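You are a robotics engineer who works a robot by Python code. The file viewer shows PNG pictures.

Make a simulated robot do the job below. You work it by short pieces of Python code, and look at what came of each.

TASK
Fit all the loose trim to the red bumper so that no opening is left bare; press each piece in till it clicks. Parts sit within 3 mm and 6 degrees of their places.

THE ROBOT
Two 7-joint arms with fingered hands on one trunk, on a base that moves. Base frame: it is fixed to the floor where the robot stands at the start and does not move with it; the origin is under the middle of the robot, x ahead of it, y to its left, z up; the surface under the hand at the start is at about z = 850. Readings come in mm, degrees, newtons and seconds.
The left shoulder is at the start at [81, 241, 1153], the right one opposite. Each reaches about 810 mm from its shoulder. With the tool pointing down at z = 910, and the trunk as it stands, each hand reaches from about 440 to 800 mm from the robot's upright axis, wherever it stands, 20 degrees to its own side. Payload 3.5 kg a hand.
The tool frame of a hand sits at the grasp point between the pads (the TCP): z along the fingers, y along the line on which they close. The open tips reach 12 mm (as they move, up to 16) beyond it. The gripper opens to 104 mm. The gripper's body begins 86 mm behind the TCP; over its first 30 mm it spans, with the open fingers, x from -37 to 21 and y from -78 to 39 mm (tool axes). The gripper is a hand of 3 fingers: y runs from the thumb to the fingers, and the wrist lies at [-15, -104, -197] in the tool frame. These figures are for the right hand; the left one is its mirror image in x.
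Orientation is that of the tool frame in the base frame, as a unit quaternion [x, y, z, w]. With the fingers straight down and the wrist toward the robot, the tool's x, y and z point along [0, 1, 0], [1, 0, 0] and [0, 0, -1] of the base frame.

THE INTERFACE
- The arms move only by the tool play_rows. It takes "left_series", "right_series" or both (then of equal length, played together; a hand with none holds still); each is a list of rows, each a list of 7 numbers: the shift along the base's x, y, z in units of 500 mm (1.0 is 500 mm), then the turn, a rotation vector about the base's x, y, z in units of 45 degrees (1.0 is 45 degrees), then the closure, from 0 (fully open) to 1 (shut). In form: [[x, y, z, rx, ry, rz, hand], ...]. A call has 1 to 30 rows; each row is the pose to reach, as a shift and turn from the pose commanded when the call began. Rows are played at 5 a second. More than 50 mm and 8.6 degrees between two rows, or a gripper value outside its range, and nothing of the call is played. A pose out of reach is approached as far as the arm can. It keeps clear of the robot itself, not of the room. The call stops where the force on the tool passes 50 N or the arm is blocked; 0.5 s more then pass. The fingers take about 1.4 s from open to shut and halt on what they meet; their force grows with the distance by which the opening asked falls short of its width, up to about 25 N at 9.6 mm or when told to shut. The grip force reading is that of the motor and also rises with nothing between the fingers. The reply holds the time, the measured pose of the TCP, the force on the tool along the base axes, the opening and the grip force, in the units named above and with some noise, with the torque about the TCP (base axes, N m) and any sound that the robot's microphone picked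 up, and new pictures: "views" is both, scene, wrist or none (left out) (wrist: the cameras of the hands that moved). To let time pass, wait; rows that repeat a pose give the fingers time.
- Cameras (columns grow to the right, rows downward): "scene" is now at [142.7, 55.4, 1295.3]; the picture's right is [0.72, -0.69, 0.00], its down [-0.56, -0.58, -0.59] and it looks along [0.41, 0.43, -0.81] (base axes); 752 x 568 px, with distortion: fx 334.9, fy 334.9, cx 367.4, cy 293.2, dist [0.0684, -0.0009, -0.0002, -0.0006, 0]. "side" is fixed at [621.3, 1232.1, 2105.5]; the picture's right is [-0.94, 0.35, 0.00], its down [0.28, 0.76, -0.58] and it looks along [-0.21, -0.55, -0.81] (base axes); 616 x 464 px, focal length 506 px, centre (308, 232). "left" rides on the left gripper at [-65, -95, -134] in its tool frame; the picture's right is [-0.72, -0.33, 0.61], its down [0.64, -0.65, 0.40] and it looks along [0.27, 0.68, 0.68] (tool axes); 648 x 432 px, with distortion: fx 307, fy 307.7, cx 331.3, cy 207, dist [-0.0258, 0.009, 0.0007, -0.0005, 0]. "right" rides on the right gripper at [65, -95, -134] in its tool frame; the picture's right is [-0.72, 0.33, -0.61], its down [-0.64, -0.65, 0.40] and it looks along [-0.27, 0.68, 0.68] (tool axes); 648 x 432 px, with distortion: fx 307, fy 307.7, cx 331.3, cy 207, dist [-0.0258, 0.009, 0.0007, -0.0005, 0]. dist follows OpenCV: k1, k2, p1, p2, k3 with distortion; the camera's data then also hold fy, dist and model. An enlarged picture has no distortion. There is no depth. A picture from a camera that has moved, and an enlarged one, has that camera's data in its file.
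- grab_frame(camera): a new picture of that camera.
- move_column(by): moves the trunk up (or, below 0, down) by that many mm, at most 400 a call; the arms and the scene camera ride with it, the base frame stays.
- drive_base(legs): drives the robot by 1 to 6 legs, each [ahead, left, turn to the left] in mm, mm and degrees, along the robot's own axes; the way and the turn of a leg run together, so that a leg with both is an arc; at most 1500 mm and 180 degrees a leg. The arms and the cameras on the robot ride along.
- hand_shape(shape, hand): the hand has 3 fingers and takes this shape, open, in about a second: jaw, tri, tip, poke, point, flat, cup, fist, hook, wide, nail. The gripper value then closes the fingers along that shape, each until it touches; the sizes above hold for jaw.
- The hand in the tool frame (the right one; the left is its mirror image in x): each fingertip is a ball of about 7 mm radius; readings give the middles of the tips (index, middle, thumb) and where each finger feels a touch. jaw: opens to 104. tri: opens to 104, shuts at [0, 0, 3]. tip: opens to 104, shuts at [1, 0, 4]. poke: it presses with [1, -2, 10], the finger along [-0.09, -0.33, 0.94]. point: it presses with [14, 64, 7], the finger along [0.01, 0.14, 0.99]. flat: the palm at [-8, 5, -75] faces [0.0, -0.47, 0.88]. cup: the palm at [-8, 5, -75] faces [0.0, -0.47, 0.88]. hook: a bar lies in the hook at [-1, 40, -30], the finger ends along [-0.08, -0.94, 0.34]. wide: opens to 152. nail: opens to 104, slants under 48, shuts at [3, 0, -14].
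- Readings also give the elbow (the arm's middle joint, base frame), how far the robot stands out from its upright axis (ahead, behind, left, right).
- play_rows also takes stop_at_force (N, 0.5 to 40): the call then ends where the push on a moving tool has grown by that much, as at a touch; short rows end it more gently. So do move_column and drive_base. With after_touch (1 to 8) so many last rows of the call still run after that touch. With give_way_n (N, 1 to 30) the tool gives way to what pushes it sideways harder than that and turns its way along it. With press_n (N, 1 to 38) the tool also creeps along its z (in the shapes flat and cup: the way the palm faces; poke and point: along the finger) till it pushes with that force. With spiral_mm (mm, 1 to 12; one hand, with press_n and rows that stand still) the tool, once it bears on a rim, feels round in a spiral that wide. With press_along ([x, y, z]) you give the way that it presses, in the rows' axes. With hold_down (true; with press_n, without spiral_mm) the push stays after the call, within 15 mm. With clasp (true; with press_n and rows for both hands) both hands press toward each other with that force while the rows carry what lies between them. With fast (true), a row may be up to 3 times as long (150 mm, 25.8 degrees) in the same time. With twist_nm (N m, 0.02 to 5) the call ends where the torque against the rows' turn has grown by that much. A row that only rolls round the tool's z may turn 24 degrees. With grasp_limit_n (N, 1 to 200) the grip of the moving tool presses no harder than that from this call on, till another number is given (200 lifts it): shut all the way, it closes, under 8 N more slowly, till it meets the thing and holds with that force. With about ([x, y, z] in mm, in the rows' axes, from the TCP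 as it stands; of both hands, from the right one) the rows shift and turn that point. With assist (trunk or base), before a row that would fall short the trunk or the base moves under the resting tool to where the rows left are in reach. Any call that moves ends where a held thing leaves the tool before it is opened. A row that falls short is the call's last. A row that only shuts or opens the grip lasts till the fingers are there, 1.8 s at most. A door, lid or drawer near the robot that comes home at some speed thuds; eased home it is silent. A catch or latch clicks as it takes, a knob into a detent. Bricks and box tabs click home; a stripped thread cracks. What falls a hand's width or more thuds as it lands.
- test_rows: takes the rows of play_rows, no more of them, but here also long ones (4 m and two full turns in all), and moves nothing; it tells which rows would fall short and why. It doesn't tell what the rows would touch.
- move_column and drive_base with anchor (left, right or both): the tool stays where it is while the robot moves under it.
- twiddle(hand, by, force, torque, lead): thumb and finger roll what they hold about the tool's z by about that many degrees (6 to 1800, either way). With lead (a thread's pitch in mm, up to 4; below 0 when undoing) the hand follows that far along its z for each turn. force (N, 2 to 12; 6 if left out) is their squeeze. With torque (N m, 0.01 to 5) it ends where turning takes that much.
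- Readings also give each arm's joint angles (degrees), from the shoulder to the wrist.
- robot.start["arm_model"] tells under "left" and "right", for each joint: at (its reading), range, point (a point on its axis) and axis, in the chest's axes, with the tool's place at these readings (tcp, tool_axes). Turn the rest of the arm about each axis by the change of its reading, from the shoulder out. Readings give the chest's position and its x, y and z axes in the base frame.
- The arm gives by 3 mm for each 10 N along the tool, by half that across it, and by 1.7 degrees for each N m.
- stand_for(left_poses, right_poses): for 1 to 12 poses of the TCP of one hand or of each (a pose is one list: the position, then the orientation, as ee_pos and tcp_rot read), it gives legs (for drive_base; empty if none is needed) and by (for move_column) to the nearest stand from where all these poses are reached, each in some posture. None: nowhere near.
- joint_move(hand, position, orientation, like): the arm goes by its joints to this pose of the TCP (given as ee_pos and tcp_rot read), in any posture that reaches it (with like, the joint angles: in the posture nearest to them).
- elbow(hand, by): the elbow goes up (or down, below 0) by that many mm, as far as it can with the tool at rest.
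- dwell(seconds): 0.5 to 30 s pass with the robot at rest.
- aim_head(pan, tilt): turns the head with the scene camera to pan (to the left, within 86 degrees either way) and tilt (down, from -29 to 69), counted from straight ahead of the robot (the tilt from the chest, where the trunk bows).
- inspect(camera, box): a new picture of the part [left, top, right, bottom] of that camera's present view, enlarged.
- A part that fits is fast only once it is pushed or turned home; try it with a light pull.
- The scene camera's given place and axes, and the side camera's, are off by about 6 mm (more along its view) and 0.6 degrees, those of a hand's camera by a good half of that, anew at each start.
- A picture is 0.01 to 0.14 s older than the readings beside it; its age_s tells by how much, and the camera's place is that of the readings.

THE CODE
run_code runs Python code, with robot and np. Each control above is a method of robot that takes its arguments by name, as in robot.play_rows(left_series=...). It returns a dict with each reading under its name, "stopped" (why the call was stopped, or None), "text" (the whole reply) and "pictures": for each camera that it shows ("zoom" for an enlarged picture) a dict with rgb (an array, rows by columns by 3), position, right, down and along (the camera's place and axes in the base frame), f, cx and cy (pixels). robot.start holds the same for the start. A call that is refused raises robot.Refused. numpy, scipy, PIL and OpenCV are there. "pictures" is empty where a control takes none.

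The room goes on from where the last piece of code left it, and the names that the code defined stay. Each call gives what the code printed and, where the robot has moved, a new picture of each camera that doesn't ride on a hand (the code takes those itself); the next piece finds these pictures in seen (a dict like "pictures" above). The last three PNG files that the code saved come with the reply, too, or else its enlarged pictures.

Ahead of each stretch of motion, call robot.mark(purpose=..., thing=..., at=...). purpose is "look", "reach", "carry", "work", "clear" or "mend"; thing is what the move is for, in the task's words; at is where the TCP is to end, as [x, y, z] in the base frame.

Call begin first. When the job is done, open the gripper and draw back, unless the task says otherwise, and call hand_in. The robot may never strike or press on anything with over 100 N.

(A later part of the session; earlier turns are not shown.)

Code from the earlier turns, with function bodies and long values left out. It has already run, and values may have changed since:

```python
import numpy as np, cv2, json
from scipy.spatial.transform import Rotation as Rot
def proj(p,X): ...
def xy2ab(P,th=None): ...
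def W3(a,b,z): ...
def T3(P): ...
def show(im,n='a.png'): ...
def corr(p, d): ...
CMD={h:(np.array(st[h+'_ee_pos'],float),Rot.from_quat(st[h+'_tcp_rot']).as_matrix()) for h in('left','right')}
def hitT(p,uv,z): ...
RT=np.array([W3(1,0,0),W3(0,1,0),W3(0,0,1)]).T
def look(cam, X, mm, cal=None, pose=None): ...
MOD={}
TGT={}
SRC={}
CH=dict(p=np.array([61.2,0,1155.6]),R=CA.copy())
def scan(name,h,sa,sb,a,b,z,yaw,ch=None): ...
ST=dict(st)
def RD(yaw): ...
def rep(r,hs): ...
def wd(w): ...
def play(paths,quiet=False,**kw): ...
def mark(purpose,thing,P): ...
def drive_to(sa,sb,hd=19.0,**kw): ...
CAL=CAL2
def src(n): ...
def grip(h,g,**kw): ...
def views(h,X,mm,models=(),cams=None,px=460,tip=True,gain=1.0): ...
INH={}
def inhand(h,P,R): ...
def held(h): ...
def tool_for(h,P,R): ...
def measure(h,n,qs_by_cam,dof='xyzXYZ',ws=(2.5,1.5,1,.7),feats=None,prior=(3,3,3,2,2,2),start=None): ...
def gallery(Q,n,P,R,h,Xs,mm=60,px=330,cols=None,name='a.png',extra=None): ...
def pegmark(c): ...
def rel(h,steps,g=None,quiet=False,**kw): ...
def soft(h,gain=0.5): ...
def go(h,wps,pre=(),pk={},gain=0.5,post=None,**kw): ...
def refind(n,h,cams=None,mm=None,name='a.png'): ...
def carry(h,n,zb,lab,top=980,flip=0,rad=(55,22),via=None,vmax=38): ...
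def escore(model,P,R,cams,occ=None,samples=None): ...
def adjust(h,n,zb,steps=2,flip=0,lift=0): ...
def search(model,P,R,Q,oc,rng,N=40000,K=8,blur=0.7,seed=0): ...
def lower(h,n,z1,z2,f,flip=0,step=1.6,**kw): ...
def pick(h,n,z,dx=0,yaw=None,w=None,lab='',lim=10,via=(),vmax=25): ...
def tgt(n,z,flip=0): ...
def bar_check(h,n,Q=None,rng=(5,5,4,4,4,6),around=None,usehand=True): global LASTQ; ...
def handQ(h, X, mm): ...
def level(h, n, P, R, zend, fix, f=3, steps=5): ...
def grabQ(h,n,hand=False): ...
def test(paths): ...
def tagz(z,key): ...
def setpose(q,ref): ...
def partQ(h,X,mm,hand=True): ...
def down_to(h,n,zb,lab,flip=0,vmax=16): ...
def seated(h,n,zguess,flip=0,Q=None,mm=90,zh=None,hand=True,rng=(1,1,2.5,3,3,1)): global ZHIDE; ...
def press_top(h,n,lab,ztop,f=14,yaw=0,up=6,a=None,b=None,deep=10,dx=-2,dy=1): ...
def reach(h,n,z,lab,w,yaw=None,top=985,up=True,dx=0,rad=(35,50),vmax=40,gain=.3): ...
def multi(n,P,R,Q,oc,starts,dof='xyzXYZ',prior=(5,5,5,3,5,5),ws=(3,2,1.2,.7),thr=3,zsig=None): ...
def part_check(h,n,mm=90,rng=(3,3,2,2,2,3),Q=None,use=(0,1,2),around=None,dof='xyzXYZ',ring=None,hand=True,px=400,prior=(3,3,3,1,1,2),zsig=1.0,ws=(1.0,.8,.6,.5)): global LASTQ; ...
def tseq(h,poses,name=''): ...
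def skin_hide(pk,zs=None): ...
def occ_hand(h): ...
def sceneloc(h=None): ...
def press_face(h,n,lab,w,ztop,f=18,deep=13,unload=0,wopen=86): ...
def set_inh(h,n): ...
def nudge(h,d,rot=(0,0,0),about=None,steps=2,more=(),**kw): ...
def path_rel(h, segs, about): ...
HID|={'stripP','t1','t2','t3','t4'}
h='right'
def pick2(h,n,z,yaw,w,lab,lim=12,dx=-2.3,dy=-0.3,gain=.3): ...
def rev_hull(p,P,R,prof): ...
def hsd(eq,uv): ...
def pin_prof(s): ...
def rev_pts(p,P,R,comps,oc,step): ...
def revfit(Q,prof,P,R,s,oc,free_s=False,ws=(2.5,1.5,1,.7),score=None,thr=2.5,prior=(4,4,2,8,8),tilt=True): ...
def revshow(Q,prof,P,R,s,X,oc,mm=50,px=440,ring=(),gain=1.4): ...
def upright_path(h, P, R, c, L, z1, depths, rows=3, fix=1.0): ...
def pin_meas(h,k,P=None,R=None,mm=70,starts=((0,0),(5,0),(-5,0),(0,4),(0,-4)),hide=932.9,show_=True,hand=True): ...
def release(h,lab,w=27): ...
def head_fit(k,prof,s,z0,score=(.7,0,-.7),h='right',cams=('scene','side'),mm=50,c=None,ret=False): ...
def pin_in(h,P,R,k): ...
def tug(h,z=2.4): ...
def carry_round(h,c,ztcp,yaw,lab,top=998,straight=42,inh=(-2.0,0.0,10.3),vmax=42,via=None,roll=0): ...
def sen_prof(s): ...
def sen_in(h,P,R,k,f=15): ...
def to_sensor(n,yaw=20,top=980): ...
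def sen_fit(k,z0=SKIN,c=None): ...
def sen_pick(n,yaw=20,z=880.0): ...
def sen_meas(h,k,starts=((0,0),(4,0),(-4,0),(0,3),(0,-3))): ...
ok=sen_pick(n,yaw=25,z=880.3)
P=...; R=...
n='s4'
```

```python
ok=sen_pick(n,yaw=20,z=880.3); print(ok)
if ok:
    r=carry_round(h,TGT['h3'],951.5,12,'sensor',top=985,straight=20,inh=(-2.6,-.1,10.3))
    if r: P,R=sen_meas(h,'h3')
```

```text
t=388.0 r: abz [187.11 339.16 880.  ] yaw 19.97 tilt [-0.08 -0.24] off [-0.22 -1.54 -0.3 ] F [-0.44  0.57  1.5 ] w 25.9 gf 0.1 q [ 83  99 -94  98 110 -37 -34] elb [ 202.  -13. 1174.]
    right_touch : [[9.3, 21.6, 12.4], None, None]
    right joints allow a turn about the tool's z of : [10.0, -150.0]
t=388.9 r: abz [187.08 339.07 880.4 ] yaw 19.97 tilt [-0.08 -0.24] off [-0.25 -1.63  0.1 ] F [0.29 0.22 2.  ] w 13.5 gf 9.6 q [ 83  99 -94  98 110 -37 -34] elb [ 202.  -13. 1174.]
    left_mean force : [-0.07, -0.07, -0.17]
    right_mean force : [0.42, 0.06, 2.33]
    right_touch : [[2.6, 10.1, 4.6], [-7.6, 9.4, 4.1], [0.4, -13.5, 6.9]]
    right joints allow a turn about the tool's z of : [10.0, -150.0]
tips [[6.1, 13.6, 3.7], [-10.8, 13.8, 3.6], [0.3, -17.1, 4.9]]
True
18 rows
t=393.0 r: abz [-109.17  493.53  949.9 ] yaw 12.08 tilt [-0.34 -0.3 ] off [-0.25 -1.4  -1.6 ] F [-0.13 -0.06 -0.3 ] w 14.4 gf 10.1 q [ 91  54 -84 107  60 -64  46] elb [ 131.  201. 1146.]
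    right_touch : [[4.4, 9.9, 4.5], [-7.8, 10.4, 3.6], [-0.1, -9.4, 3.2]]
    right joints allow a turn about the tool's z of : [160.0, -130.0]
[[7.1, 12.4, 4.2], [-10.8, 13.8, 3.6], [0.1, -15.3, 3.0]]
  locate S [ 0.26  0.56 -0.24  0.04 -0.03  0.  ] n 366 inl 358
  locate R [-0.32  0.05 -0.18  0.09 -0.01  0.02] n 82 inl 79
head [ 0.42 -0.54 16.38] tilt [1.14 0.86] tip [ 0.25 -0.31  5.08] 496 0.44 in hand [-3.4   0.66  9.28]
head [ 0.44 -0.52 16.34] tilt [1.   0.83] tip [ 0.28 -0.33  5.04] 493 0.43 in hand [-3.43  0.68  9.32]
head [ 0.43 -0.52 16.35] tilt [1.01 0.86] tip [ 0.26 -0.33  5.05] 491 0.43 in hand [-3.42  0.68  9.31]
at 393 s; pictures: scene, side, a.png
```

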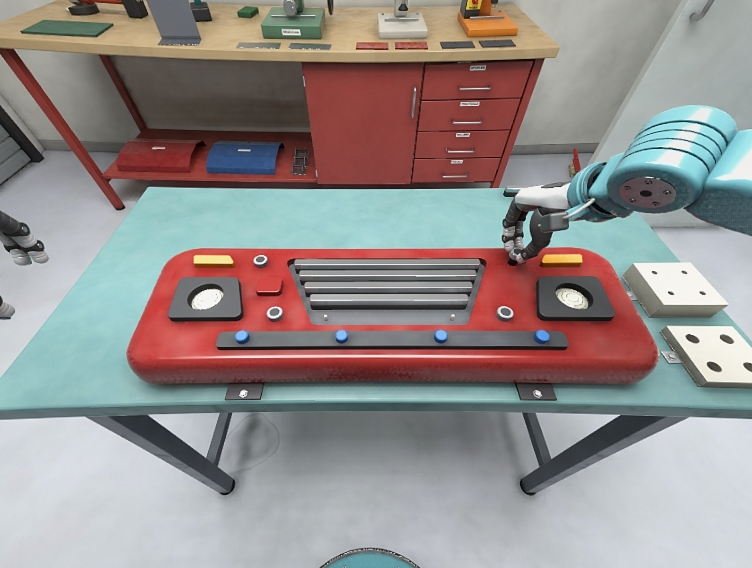

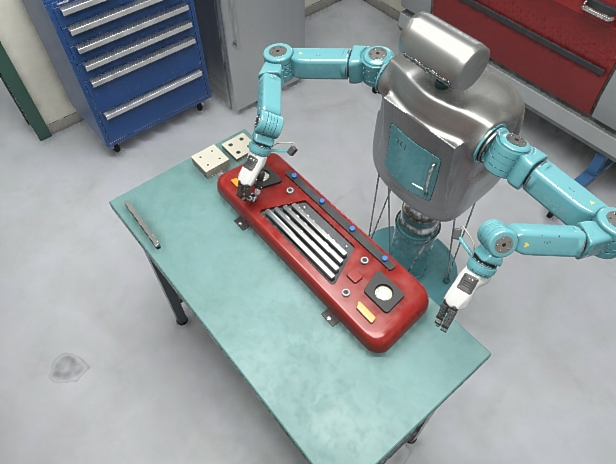

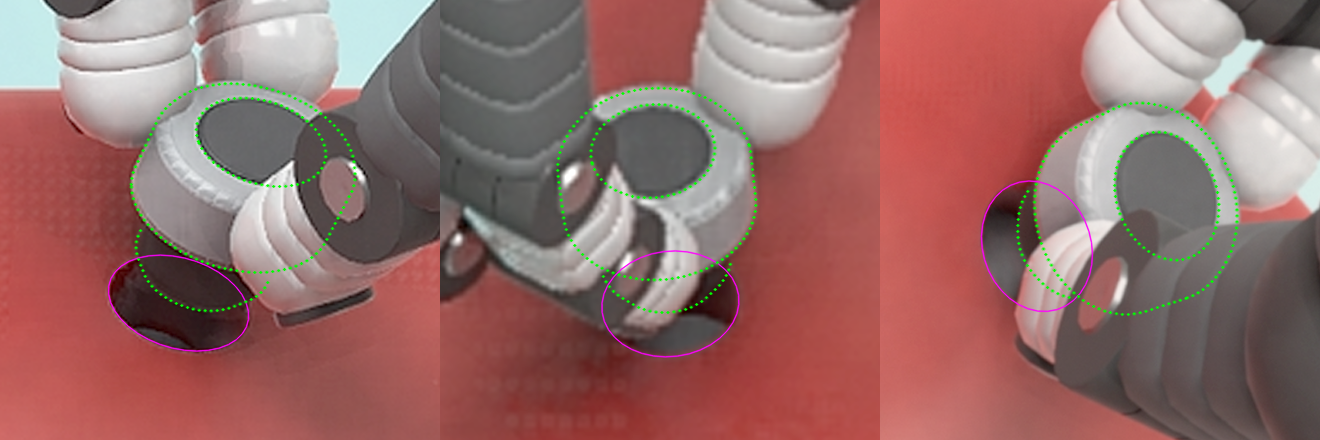

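```python
r=sen_in(h,P,R,'h3')
```

```text
STOPPED: stopped in row 13 (right hand): the force on the tool changed by as much as was asked; the commanded pose now lies on the row's line, as far along as the tool got
t=396.3 r: abz [-110.33  494.46  935.1 ] yaw 12.08 tilt [-0.34 -0.3 ] off [0. 0. 0.] F [ 0.04 -2.66  2.4 ] w 14.5 gf 9.5 q [ 89  54 -84 106  58 -62  47] elb [ 127.  206. 1137.]
    right_touch : [[4.1, 9.5, 3.9], [-7.5, 8.7, 4.1], [0.2, -11.1, 4.6]]
    right joints allow a turn about the tool's z of : [160.0, -120.0]
    heard : snap
    stopped in row 13 (right hand) : the force on the tool changed by as much as was asked; the commanded pose now lies on the row's line, as far along as the tool got
[[7.0, 12.2, 4.2], [-11.0, 12.8, 4.0], [-0.2, -15.8, 3.0]]
at 396 s; pictures: scene, side
```

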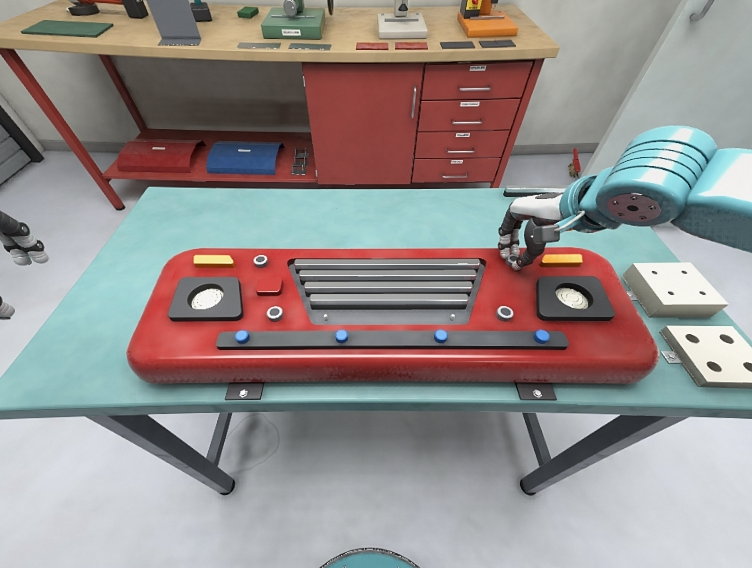

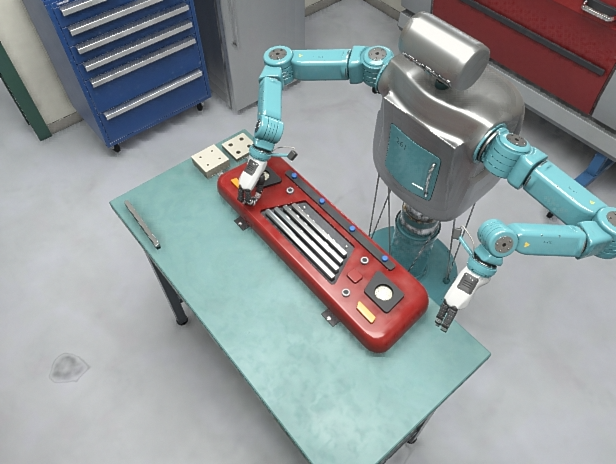

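```python
def pose7(P,R): return [float(v) for v in np.r_[P,Rot.from_matrix(R).as_quat()]]
def rollR(yaw,ro): Rt=RD(yaw); return Rot.from_rotvec(-Rt[:,0]*np.radians(ro)).as_matrix()@Rt
X,th=src('barA'); print(X,th,TGT['barA'],MOD['barA'])
pk=[pose7(W3(X[0],X[1],874),RD(th)),pose7(W3(X[0],X[1],960),RD(th))]
pt=[pose7(W3(-314,385,950),rollR(0,11)),pose7(W3(-314,385,938),rollR(0,11)),pose7(W3(-314,388,940),RD(0))]
for nm,ps_ in (('pick',pk),('both',pk+pt)):
    r_=robot.stand_for(right_poses=ps_); print(nm,r_.get('text'))
print(ST['robot x, y, heading'],ST['stands out'], xy2ab(np.array(ST['robot x, y, heading'][:2])))
```

```text
[ 82.6 790.6 852.5] -1.8230568710235757 [-313.64  388.05  912.37] [{'V': array([[-107.91,   -6.85],
       [ 107.91,   -6.85],
       [ 107.91,    6.85],
       [-107.91,    6.85]]), 'rc': 3.85, 'z0': 0, 'z1': 22.1, 'bt': 2}]
pick legs: [[150.0, -75.0, 0.0], [0.0, 0.0, 30.0]]
by: 0.0
both legs: [[150.0, -225.0, 0.0], [0.0, 0.0, 15.0]]
by: 0.0
[-180.4, 293.9, 19.0] [621.0, 240.0, 607.0, 533.0] [-336.62  -74.89]
at 396 s; pictures: scene, side
```

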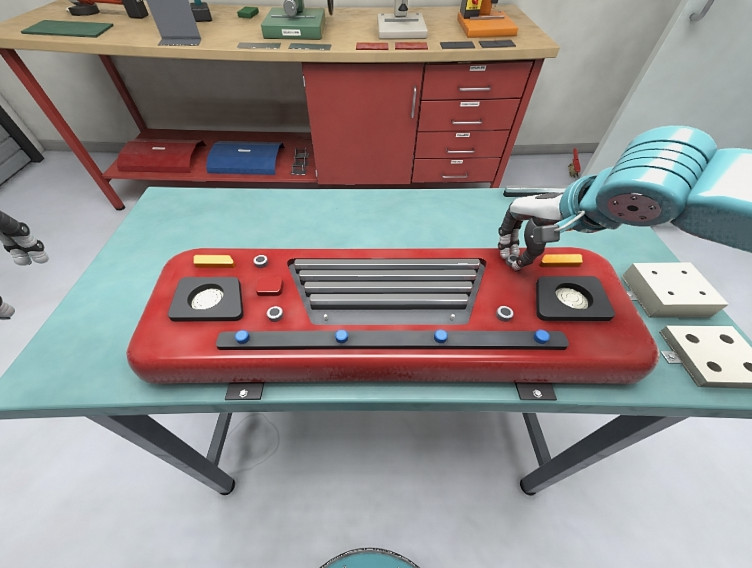

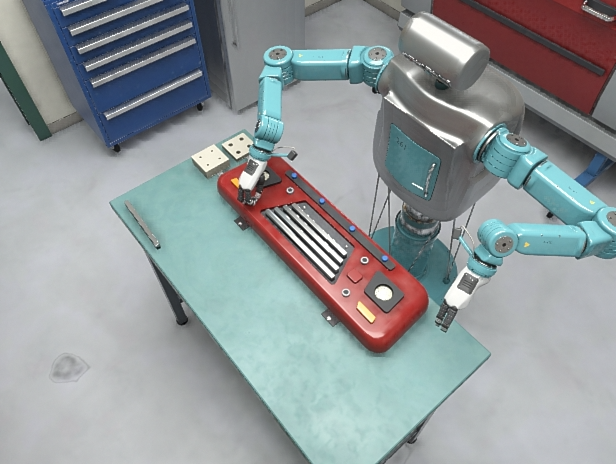

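```python
p=corr(robot.grab_frame(camera='scene')['pictures']['scene'],CAL['S'])
print('table edge',hitT(p,np.array([[100,417.],[376,413.],[700,416.]]),852.5))
print('legs feet',hitT(p,np.array([[226,488.],[530,488.]]),0))
x,y,th_=ST['robot x, y, heading']
q=look('side',np.array([x,y,750.]),900); im=q['rgb'].copy()
for z,rr,col in ((852,150,(255,0,255)),(852,215,(0,255,0)),(150,240,(255,255,0))):
    t=np.linspace(0,2*np.pi,60); uv=proj(q,np.c_[x+rr*np.cos(t),y+rr*np.sin(t),np.full(60,z)]); cv2.polylines(im,[np.round(uv).astype(np.int32)],True,col,1)
show(cv2.resize(im,None,fx=1.5,fy=1.5))
for sa,sb in ((-240,45),(-220,30),(-200,20),(-180,20),(-220,45)):
    print(sa,sb); scan('pick','right',sa,sb,82.6,790.6,874,-1.8)
```

```text
table edge [[-719.62  260.96]
 [-332.86  268.48]
 [ 120.78  266.49]]
legs feet [[-836.67  319.29]
 [ 216.6   324.74]]
-240 45
pick      r ('NO', 172, array([ 74.,  52., -38.,  11.,  70., -24., -30.])) None
-220 30
pick      r ('NO', 174, array([ 75.,  51., -39.,  11.,  68., -23., -27.])) None
-200 20
pick      r ('NO', 174, array([ 76.,  49., -39.,  11.,  66., -23., -25.])) None
-180 20
pick      r ('NO', 166, array([ 76.,  48., -40.,  11.,  65., -24., -23.])) None
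-220 45
pick      r ('NO', 163, array([ 75.,  51., -39.,  11.,  69., -24., -28.])) None
at 396 s; pictures: a.png
```

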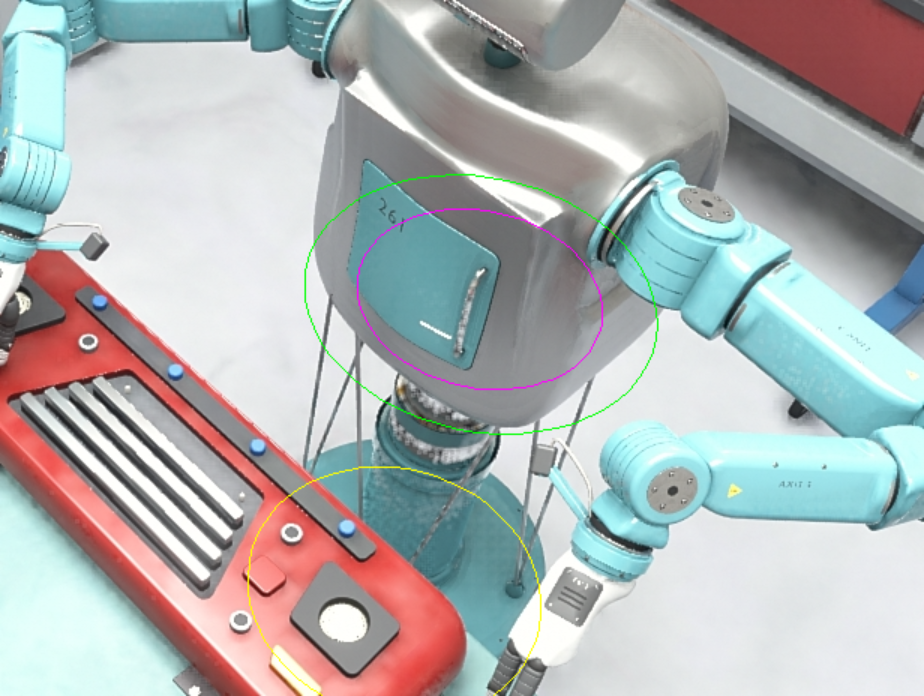

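```python
ch0=dict(p=np.array(robot.start['chest position']),R=np.array(robot.start['chest axes']).T); print(ch0['p'],CH['p'],T3(CH['p']))
for sa,sb in ((-240,45),(-220,30),(-200,20),(-180,20),(-220,45),(-200,35)):
    print(sa,sb); scan('pick','right',sa,sb,82.6,790.6,874,-1.8,ch=ch0)
```

```text
[  61.2   -0.3 1155.6] [-125.   316.5 1175.5] [-339.95  -15.15 1175.5 ]
-240 45
pick      r (0, 130) (60, array([ 83.,  23., -58.,  32.,  55., -53.,   9.]), array([ 361., -334., 1085.]))
-220 30
pick      r ('NO', 2, array([ 88.,  11., -49.,  11.,  51., -48.,  -1.])) None
-200 20
pick      r ('NO', 7, array([ 88.,   9., -49.,  11.,  49., -47.,   2.])) None
-180 20
pick      r ('NO', 6, array([ 88.,   7., -49.,  11.,  47., -48.,   4.])) None
-220 45
pick      r (0, 130) (60, array([ 83.,  22., -58.,  35.,  53., -54.,  13.]), array([ 361., -331., 1082.]))
-200 35
pick      r (0, 130) (60, array([ 85.,  16., -59.,  26.,  54., -52.,  10.]), array([ 372., -301., 1092.]))
at 396 s; pictures: none, as the robot has not moved
```

```python
tug(h); release(h,'sensor',28); HID.add('h3')
P0=CMD[h][0]; mark('clear','sensor',np.r_[P0[:2],990])
r=go(h,[(np.r_[P0[:2],990],RD(5),wd(34))],pk=dict(vmax=25,v0=.3,v1=.3),gain=.5)
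sen_fit('h3')
mark('reach','grille bar',W3(2,621,990))
r=drive_to(-225,52); rep(r,['right','left'])
n='barA'; P2,R2=refind(n,h,cams=('scene','side'))
```

```text
pull F -0.8 None
t=399.6 r: abz [-109.2   493.75  989.3 ] yaw 4.83 tilt [-0.21  0.27] off [ 1.13 -0.71 -0.7 ] F [ 0.31 -0.32  0.6 ] w 33.7 gf 0.1 q [ 94  53 -81 108  60 -72  53] elb [ 127.  209. 1160.]
    right joints allow a turn about the tool's z of : [150.0, -130.0]
  locate S [ 0.1   0.4  -0.15  0.03 -0.02  0.  ] n 345 inl 339
h3 seat [ 0.09 -0.23  0.35] 375 0.34
stand [-230.67   54.04] 19.0 None
t=401.3 r: abz [  1.14 619.48 989.2 ] yaw 4.83 tilt [-0.21  0.27] off [0. 0. 0.] F [-0.85 -0.02 -0.1 ] w 33.7 gf 0.0 q [ 94  53 -81 108  60 -72  53] elb [ 232.  336. 1159.]
t=401.3 l: abz [-640.66  495.26 1013.4 ] yaw 15.05 tilt [-0.16  0.17] off [0. 0. 0.] F [ 0.51 -0.07 -0.9 ] w 70.2 gf 0.1 q [114  91 -97 128  66 -75  54] elb [-770.  154. 1173.]
refind barA [ 82.63 790.72 852.5 ] -1.78 {'n': [88, 62, 134, 134], 'inl': 413, 'err': 0.15, 'moved': array([0.04, 0.12, 0.  , 0.  , 0.  , 0.04])}
at 401 s; pictures: scene, side, a.png
```

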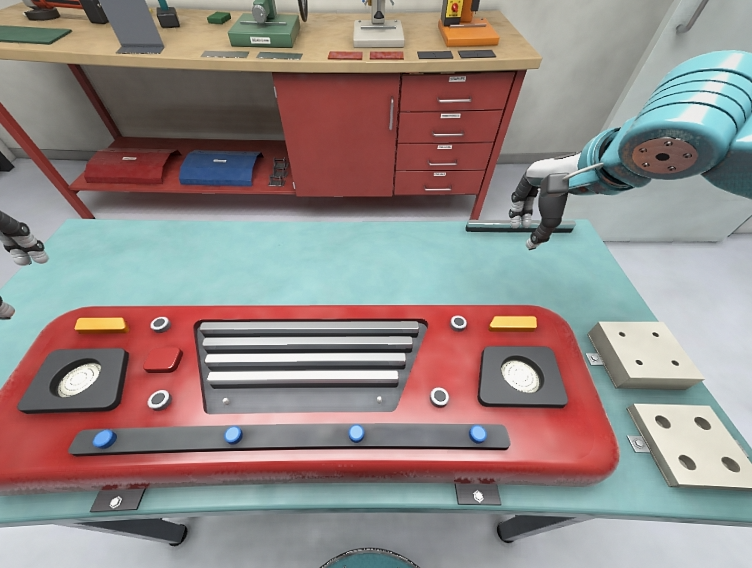

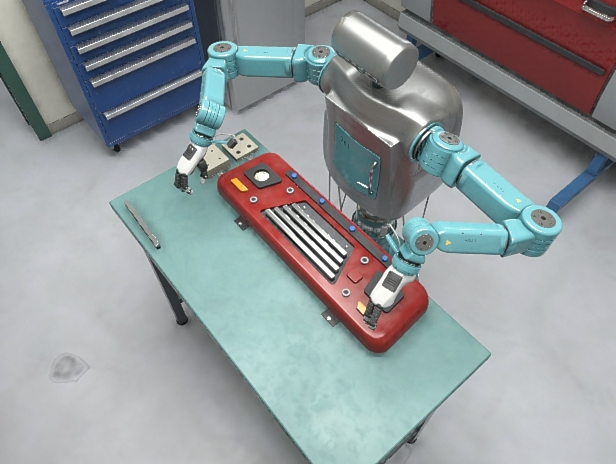

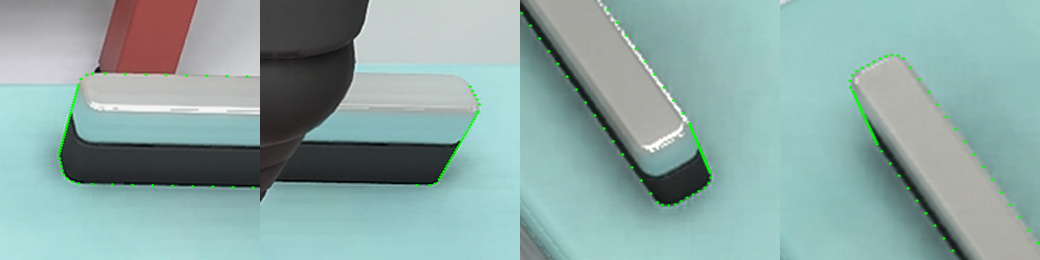

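```python
SRC[n]=(P2,R2); X,th=src(n); Rt=RD(th); Pt=W3(X[0],X[1],898)-Rt@[-1.2,0,0]; mark('reach','grille bar',Pt)
tseq(h,[(Pt+[0,0,45],Rt),(Pt,Rt),(Pt-[0,0,25],Rt)],'pick')
r=go(h,[(Pt+[0,0,50],Rt,wd(38)),(Pt,Rt,None)],pk=dict(rad=40,vmax=38),gain=0)
P2,R2=refind(n,h,cams=('scene','side'))
qs=views(h,SRC[n][0]+[0,0,25],110,models=[(MOD[n],)+SRC[n]])
```

```text
pick ok
t=403.7 r: abz [ 79.92 792.35 897.4 ] yaw -2.01 tilt [0. 0.] off [-1.52  1.6  -0.6 ] F [-0.82  0.7   0.1 ] w 36.0 gf 0.0 q [ 88  26 -79  38  68 -50  18] elb [ 121.  411. 1121.]
    right joints allow a turn about the tool's z of : [40.0, -10.0]
refind barA [ 82.64 790.69 852.5 ] -1.79 {'n': [92, 92, 104, 81], 'inl': 365, 'err': 0.14, 'moved': array([ 0.01, -0.03,  0.  ,  0.  ,  0.  , -0.  ])}
at 404 s; pictures: scene, side, a.png
```

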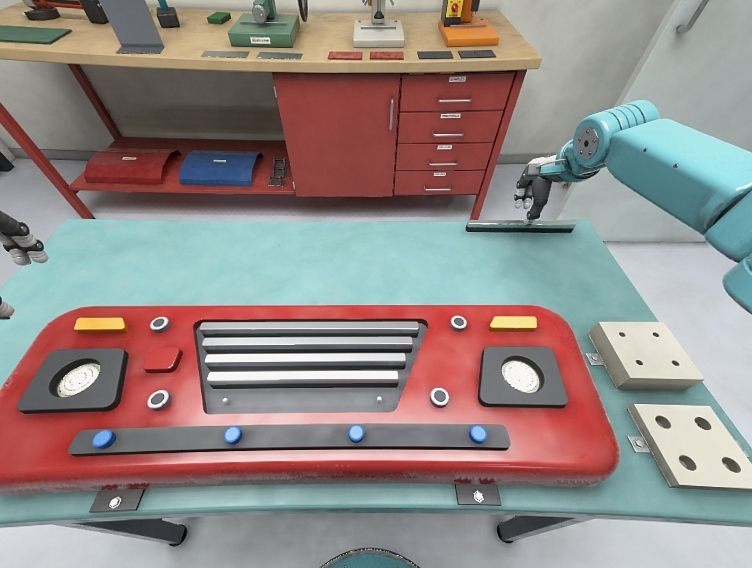

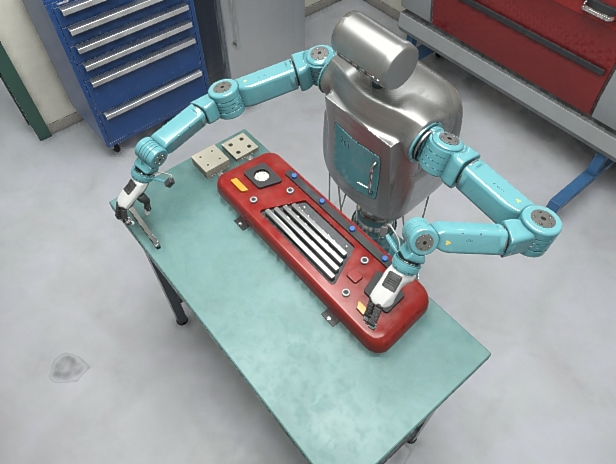

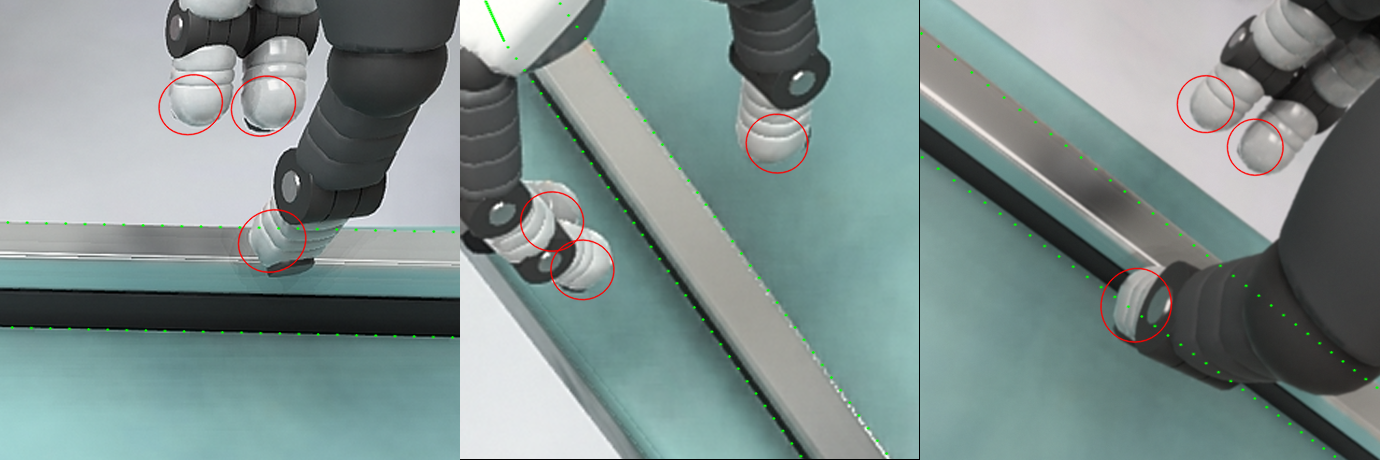

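```python
SRC[n]=(P2,R2)
ok=pick(h,n,874.1,dx=-1.2,w=26,lab='grille bar',lim=10); print(ok)
P2,R2=refind(n,h,cams=('scene','side'))
qs=views(h,SRC[n][0]+[0,0,15],70,models=[(MOD[n],P2,R2)],tip=False)
```

```text
t=406.1 r: abz [ 81.14 790.98 874.6 ] yaw -2.01 tilt [0. 0.] off [-0.31  0.25  0.5 ] F [-0.42 -0.6  -0.2 ] w 12.3 gf 9.8 q [ 85  25 -78  36  68 -48  17] elb [ 114.  410. 1111.]
    left_mean force : [-0.09, 0.12, 0.06]
    right_mean force : [0.0, 0.07, 0.04]
    right_touch : [[5.9, 5.9, 2.9], [-11.0, 5.9, 4.9], [-0.8, -8.4, 2.4]]
    right joints allow a turn about the tool's z of : [40.0, -10.0]
tips [[6.1, 11.9, 3.2], [-11.2, 11.0, 4.3], [0.3, -13.1, 3.1]]
True
refind barA [ 82.78 789.53 852.5 ] -2.0 {'n': [89, 92, 82, 56], 'inl': 280, 'err': 0.33, 'moved': array([ 0.14, -1.16,  0.  ,  0.  ,  0.  , -0.21])}
at 406 s; pictures: scene, side, a.png
```

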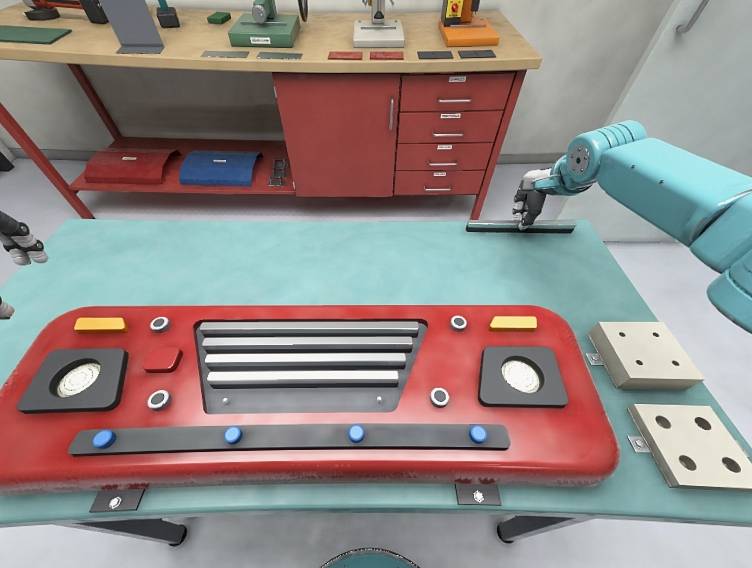

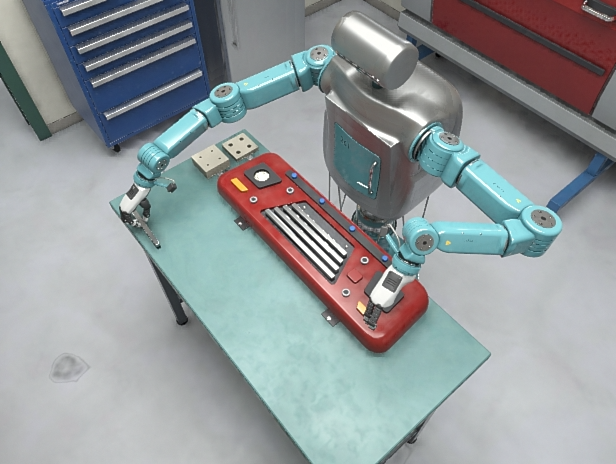

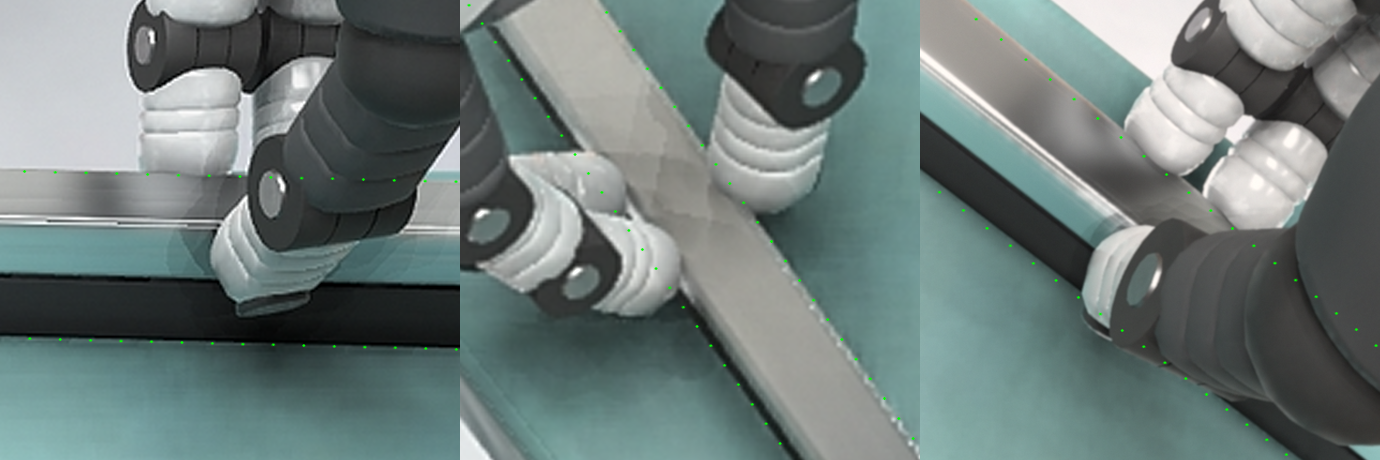

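```python
SRC[n]=(P2,R2); INH[h]=inhand(h,P2,R2); print(INH[h][0])
ROLL=9; PITCH=-1.3
sa,sb=xy2ab(np.array(ST['robot x, y, heading'][:2])); d=RT@np.array([-380-sa,-70-sb,0])
Ph,Rh=tool_for(h,*tgt(n,965)); P0,R0=CMD[h]; mark('carry','grille bar',Ph)
tseq(h,[(P0+[0,0,110],R0),(Ph-d,Rh),(Ph-d-[0,0,48],Rh)],'put')
r=go(h,[(np.r_[P0[:2],990],R0),(Ph-d,Rh)],pk=dict(rad=70,vmax=30,acc=.22,v0=.15,v1=.1),gain=.3)
print(ST[h+'_fingertips'])
```

```text
[-1.7  -1.39 22.1 ]
put ok
t=410.5 r: abz [-162.9   509.81  987.9 ] yaw 0.47 tilt [ 9.09 -1.24] off [-0.55  0.07  0.9 ] F [ 0.06 -0.44  0.  ] w 11.8 gf 9.8 q [  94   28  -86  131   42 -103   95] elb [ 125.  410. 1149.]
    right_touch : [[5.8, 5.8, 3.7], [-9.9, 5.8, 3.3], [1.8, -8.4, 2.9]]
    right joints allow a turn about the tool's z of : [70.0, -250.0]
[[7.3, 11.2, 3.5], [-10.2, 10.5, 3.4], [-0.1, -12.7, 1.6]]
at 411 s; pictures: scene, side
```

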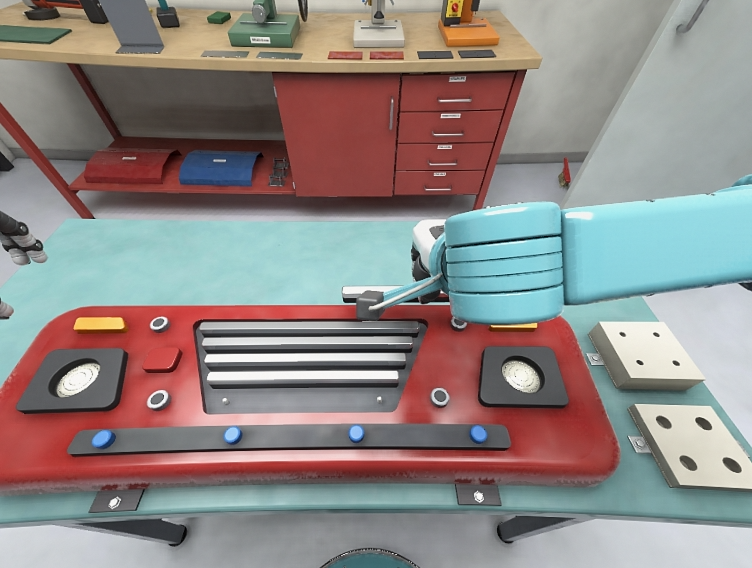

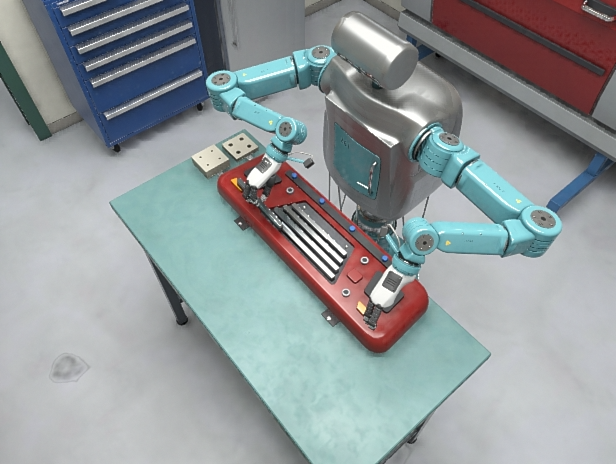

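```python
r=drive_to(-380,-70); rep(r,[h]); print(ST[h+'_fingertips'])
P,R=bar_check(h,n,rng=(4,4,3,6,3,5))
```

```text
stand [-383.02  -66.21] 18.8 None
t=412.4 r: abz [-315.12  386.24  988.2 ] yaw 0.38 tilt [ 9.08 -1.24] off [0. 0. 0.] F [-0.34  0.54 -0.6 ] w 11.8 gf 10.3 q [  94   28  -86  131   42 -103   95] elb [ -24.  286. 1145.]
    right_touch : [[6.4, 5.9, 3.8], [-9.4, 5.7, 3.2], [1.0, -8.1, 4.0]]
[[7.3, 11.2, 3.5], [-10.2, 10.5, 3.4], [-0.1, -12.7, 1.6]]
barA [-313.47  388.65  965.59] rot [ 9.3  -1.85 -1.01] ends off target [ 0.23  2.84 50.19] [ 0.1  -1.65 56.27] [73, 2, 90, 85] 234 0.18
at 412 s; pictures: scene, side, a.png
```

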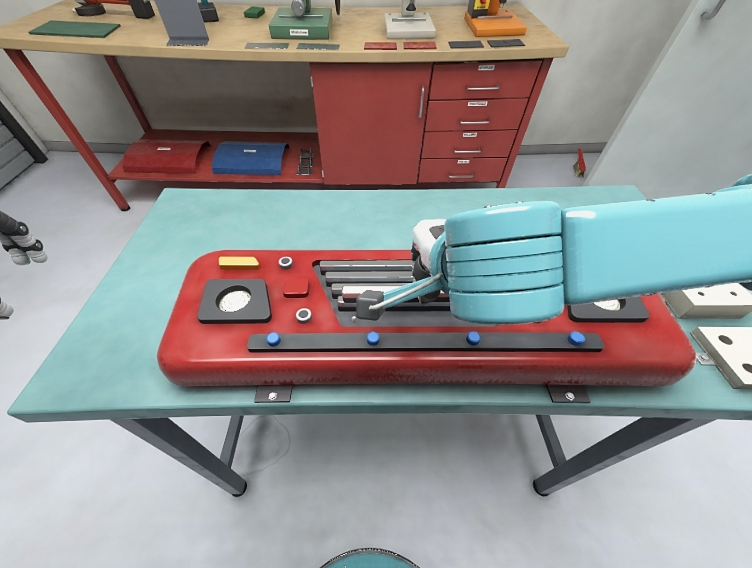

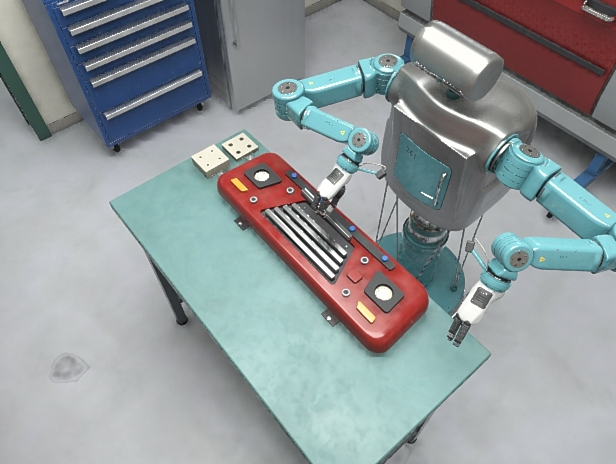

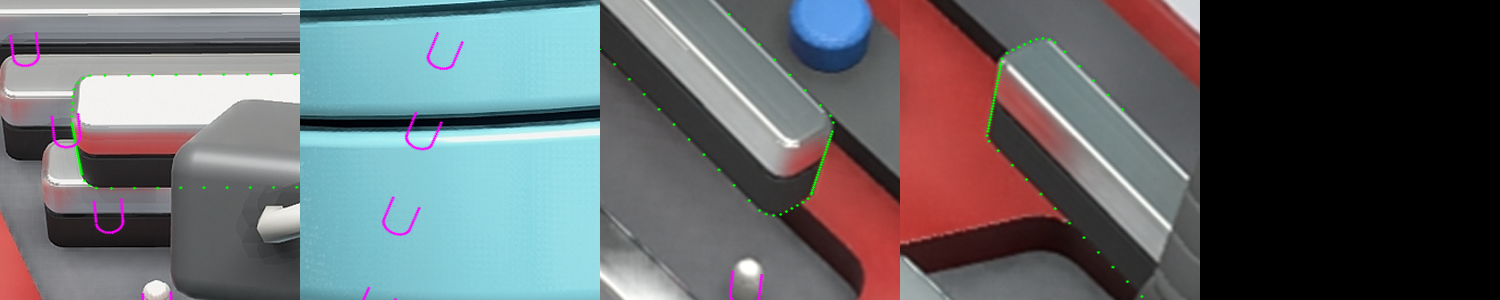

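```python
r=down_to(h,n,927.4,'grille bar',vmax=14)
P,R=bar_check(h,n,rng=(3,3,2,4,2,3))
```

```text
t=413.8 r: abz [-313.73  386.29  949.6 ] yaw 1.49 tilt [ 9.1  -0.58] off [ 1.28  0.57 -0.43] F [ 1.33 -0.14  0.  ] w 12.2 gf 10.2 q [  89   29  -90  131   35 -100   95] elb [ -19.  283. 1125.]
    right_touch : [[5.8, 6.1, 3.2], [-9.9, 5.9, 2.6], [0.0, -8.5, 2.3]]
    right joints allow a turn about the tool's z of : [70.0, -250.0]
barA [-312.79  387.45  927.88] rot [ 7.85 -1.56  1.04] ends off target [ 0.89 -1.71 12.96] [ 0.8   0.5  18.06] [72, 0, 89, 90] 226 0.25
at 414 s; pictures: scene, side, a.png
```

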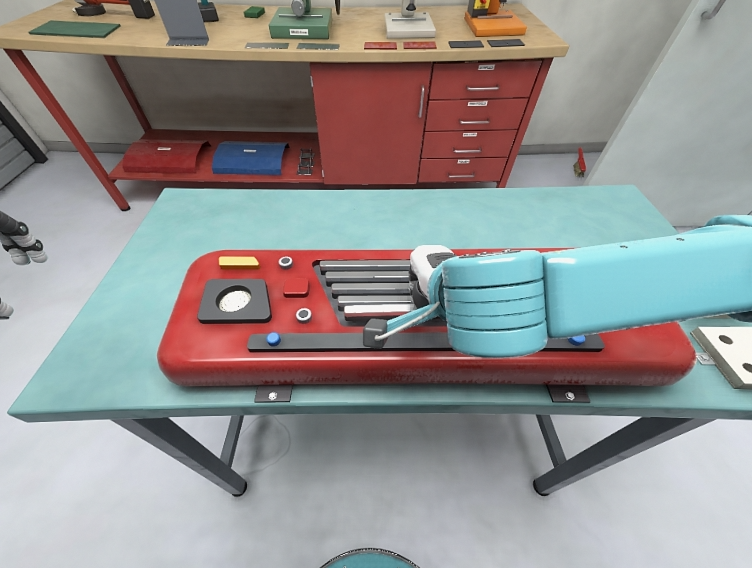

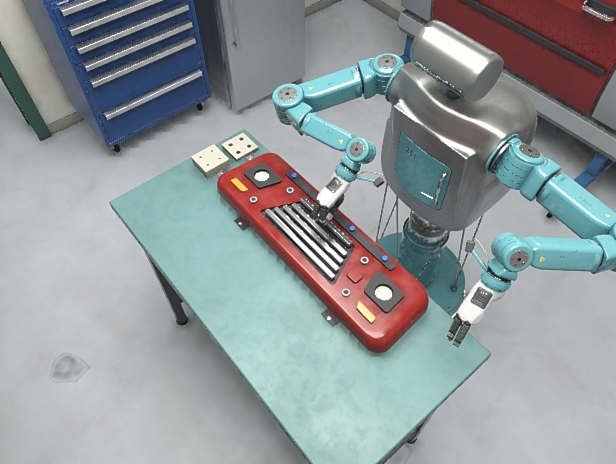

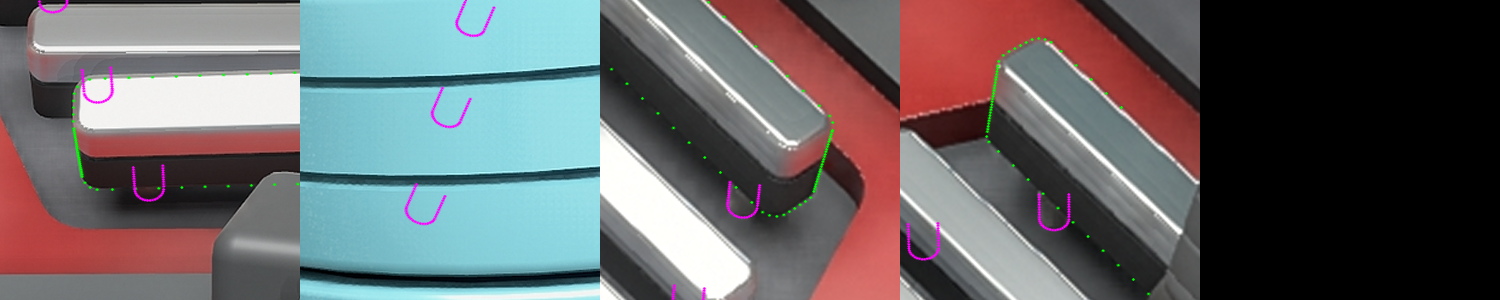

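```python
r=nudge(h,(-0.8,0.9,-0.9),(0,0,-0.45),about=P,steps=2)
P,R=bar_check(h,n,rng=(2,2,2,3,2,2))
```

```text
t=414.4 r: abz [-315.02  386.84  948.4 ] yaw 1.49 tilt [ 9.1  -0.58] off [ 0.8   0.21 -0.73] F [ 0.31 -0.32  0.  ] w 12.2 gf 10.1 q [ 89  29 -90 131  34 -99  95] elb [ -20.  280. 1122.]
    right_touch : [[6.1, 5.4, 3.2], [-9.9, 6.2, 2.9], [0.0, -8.1, 2.6]]
    right joints allow a turn about the tool's z of : [70.0, -250.0]
barA [-313.93  388.63  926.37] rot [ 9.2  -1.54  0.95] ends off target [-0.25 -0.39 11.48] [-0.34  1.54 16.52] [73, 0, 91, 83] 224 0.28
at 414 s; pictures: scene, side, a.png
```

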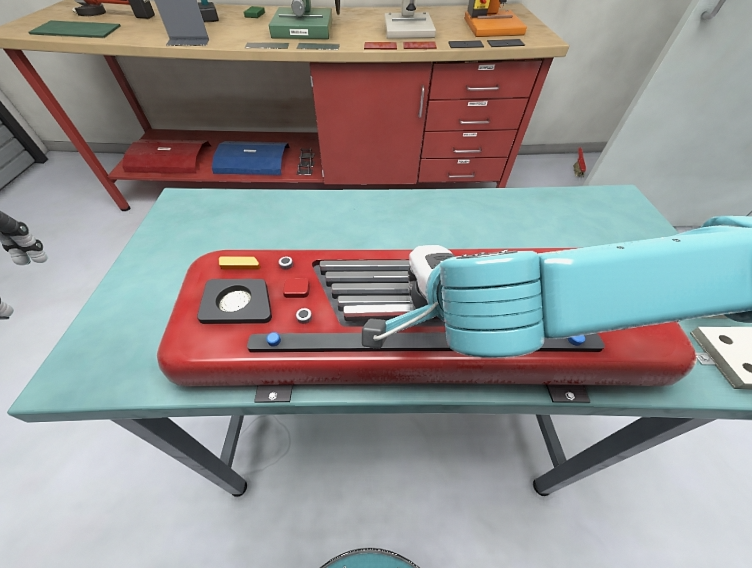

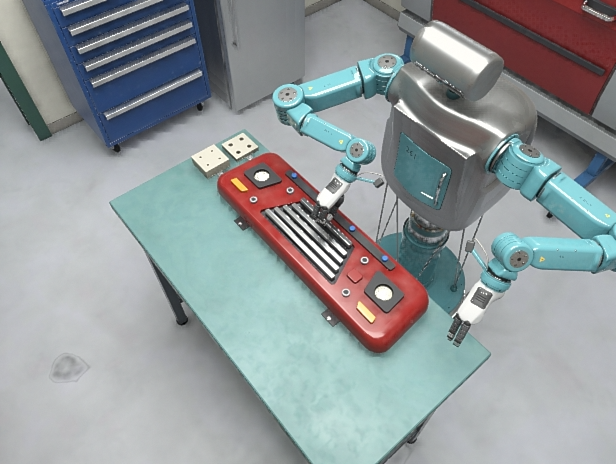

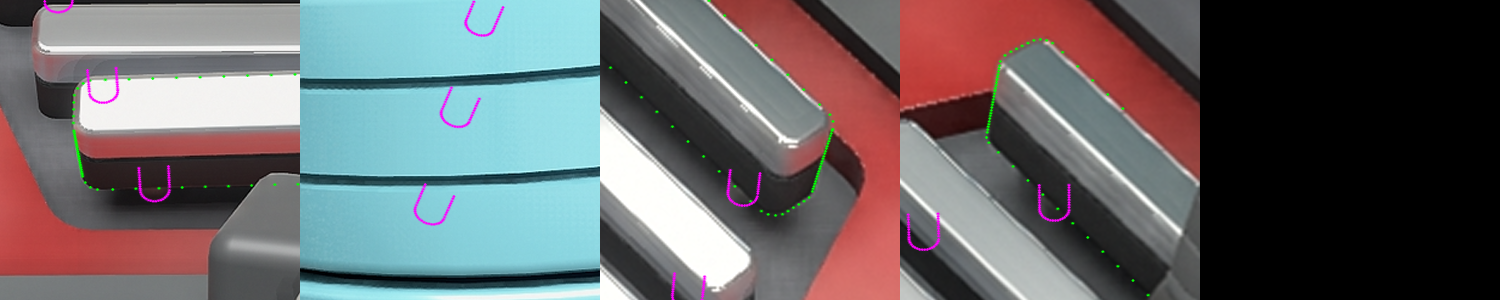

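```python
r=rel(h,[(0.2,0.35,-0.7),(0.2,0.35,-2),(0.2,0.35,-3.3),(0.2,0.35,-4.3)],stop_at_force=3)
P,R=bar_check(h,n,rng=(2,2,2,3,2,2))
```

```text
t=415.8 r: abz [-315.22  385.64  943.8 ] yaw 1.16 tilt [ 8.94 -0.58] off [ 0.4  -1.34 -1.03] F [ 0.41 -0.04 -0.7 ] w 11.8 gf 9.6 q [ 88  29 -90 130  34 -99  95] elb [ -22.  280. 1119.]
    right_touch : [[6.5, 5.8, 3.4], [-11.9, 6.3, 2.8], [-0.5, -8.5, 2.5]]
    right joints allow a turn about the tool's z of : [70.0, -250.0]
barA [-313.67  388.81  921.46] rot [ 9.95 -0.56  0.45] ends off target [-0.03  0.62  8.18] [-0.04  0.9  10.01] [75, 0, 101, 96] 261 0.2
at 416 s; pictures: scene, side, a.png
```

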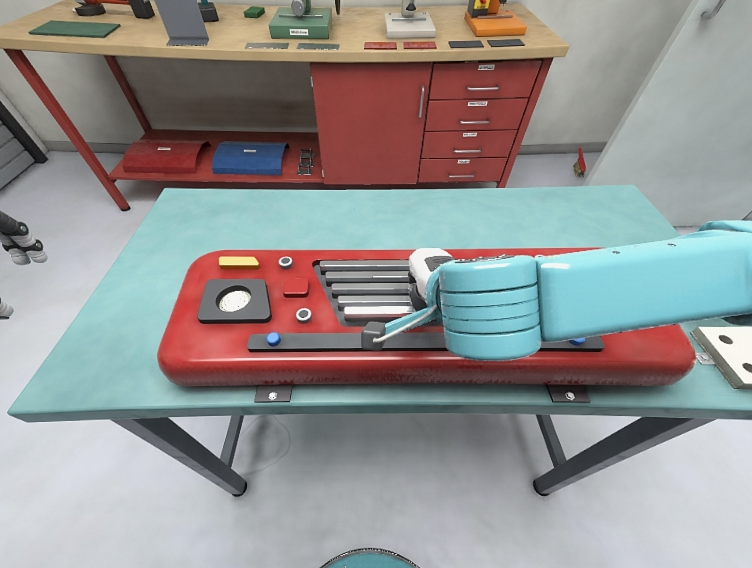

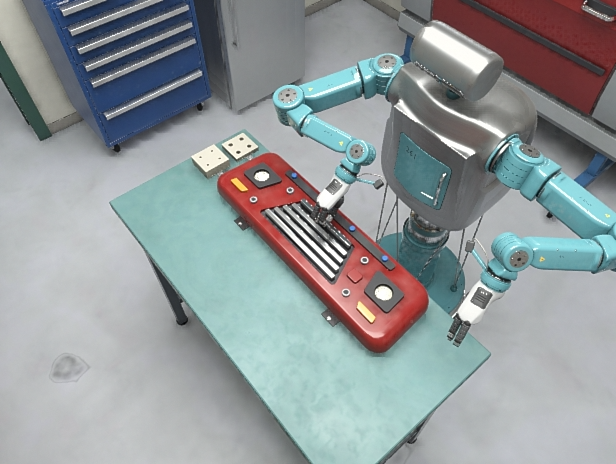

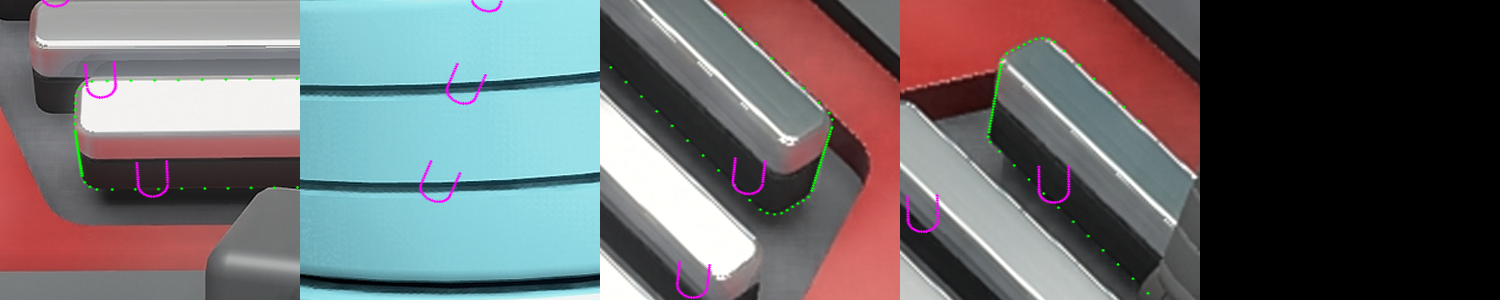

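```python
ps=path_rel(h,[((0,-0.65,0),(0,0,-.1),1),((0,-0.65,-2.2),(0,0.3,-.1),3)],P)
r=play({h:ps},stop_at_force=3)
P,R=bar_check(h,n,rng=(2,2,2,3,2,2))
```

```text
t=417.0 r: abz [-314.75  385.79  941.  ] yaw 1.04 tilt [ 9.08 -0.2 ] off [ 0.76 -0.54 -1.64] F [ 0.53 -0.29 -0.3 ] w 11.8 gf 10.0 q [ 88  29 -91 131  33 -99  96] elb [ -19.  282. 1120.]
    right_touch : [[5.5, 5.8, 2.9], [-11.9, 6.5, 2.8], [-0.2, -8.0, 3.2]]
    right joints allow a turn about the tool's z of : [70.0, -250.0]
barA [-314.04  388.41  919.44] rot [ 8.67 -0.86  0.28] ends off target [-0.39  0.49  5.66] [-0.41  0.21  8.48] [77, 0, 97, 96] 254 0.18
at 417 s; pictures: scene, side, a.png
```

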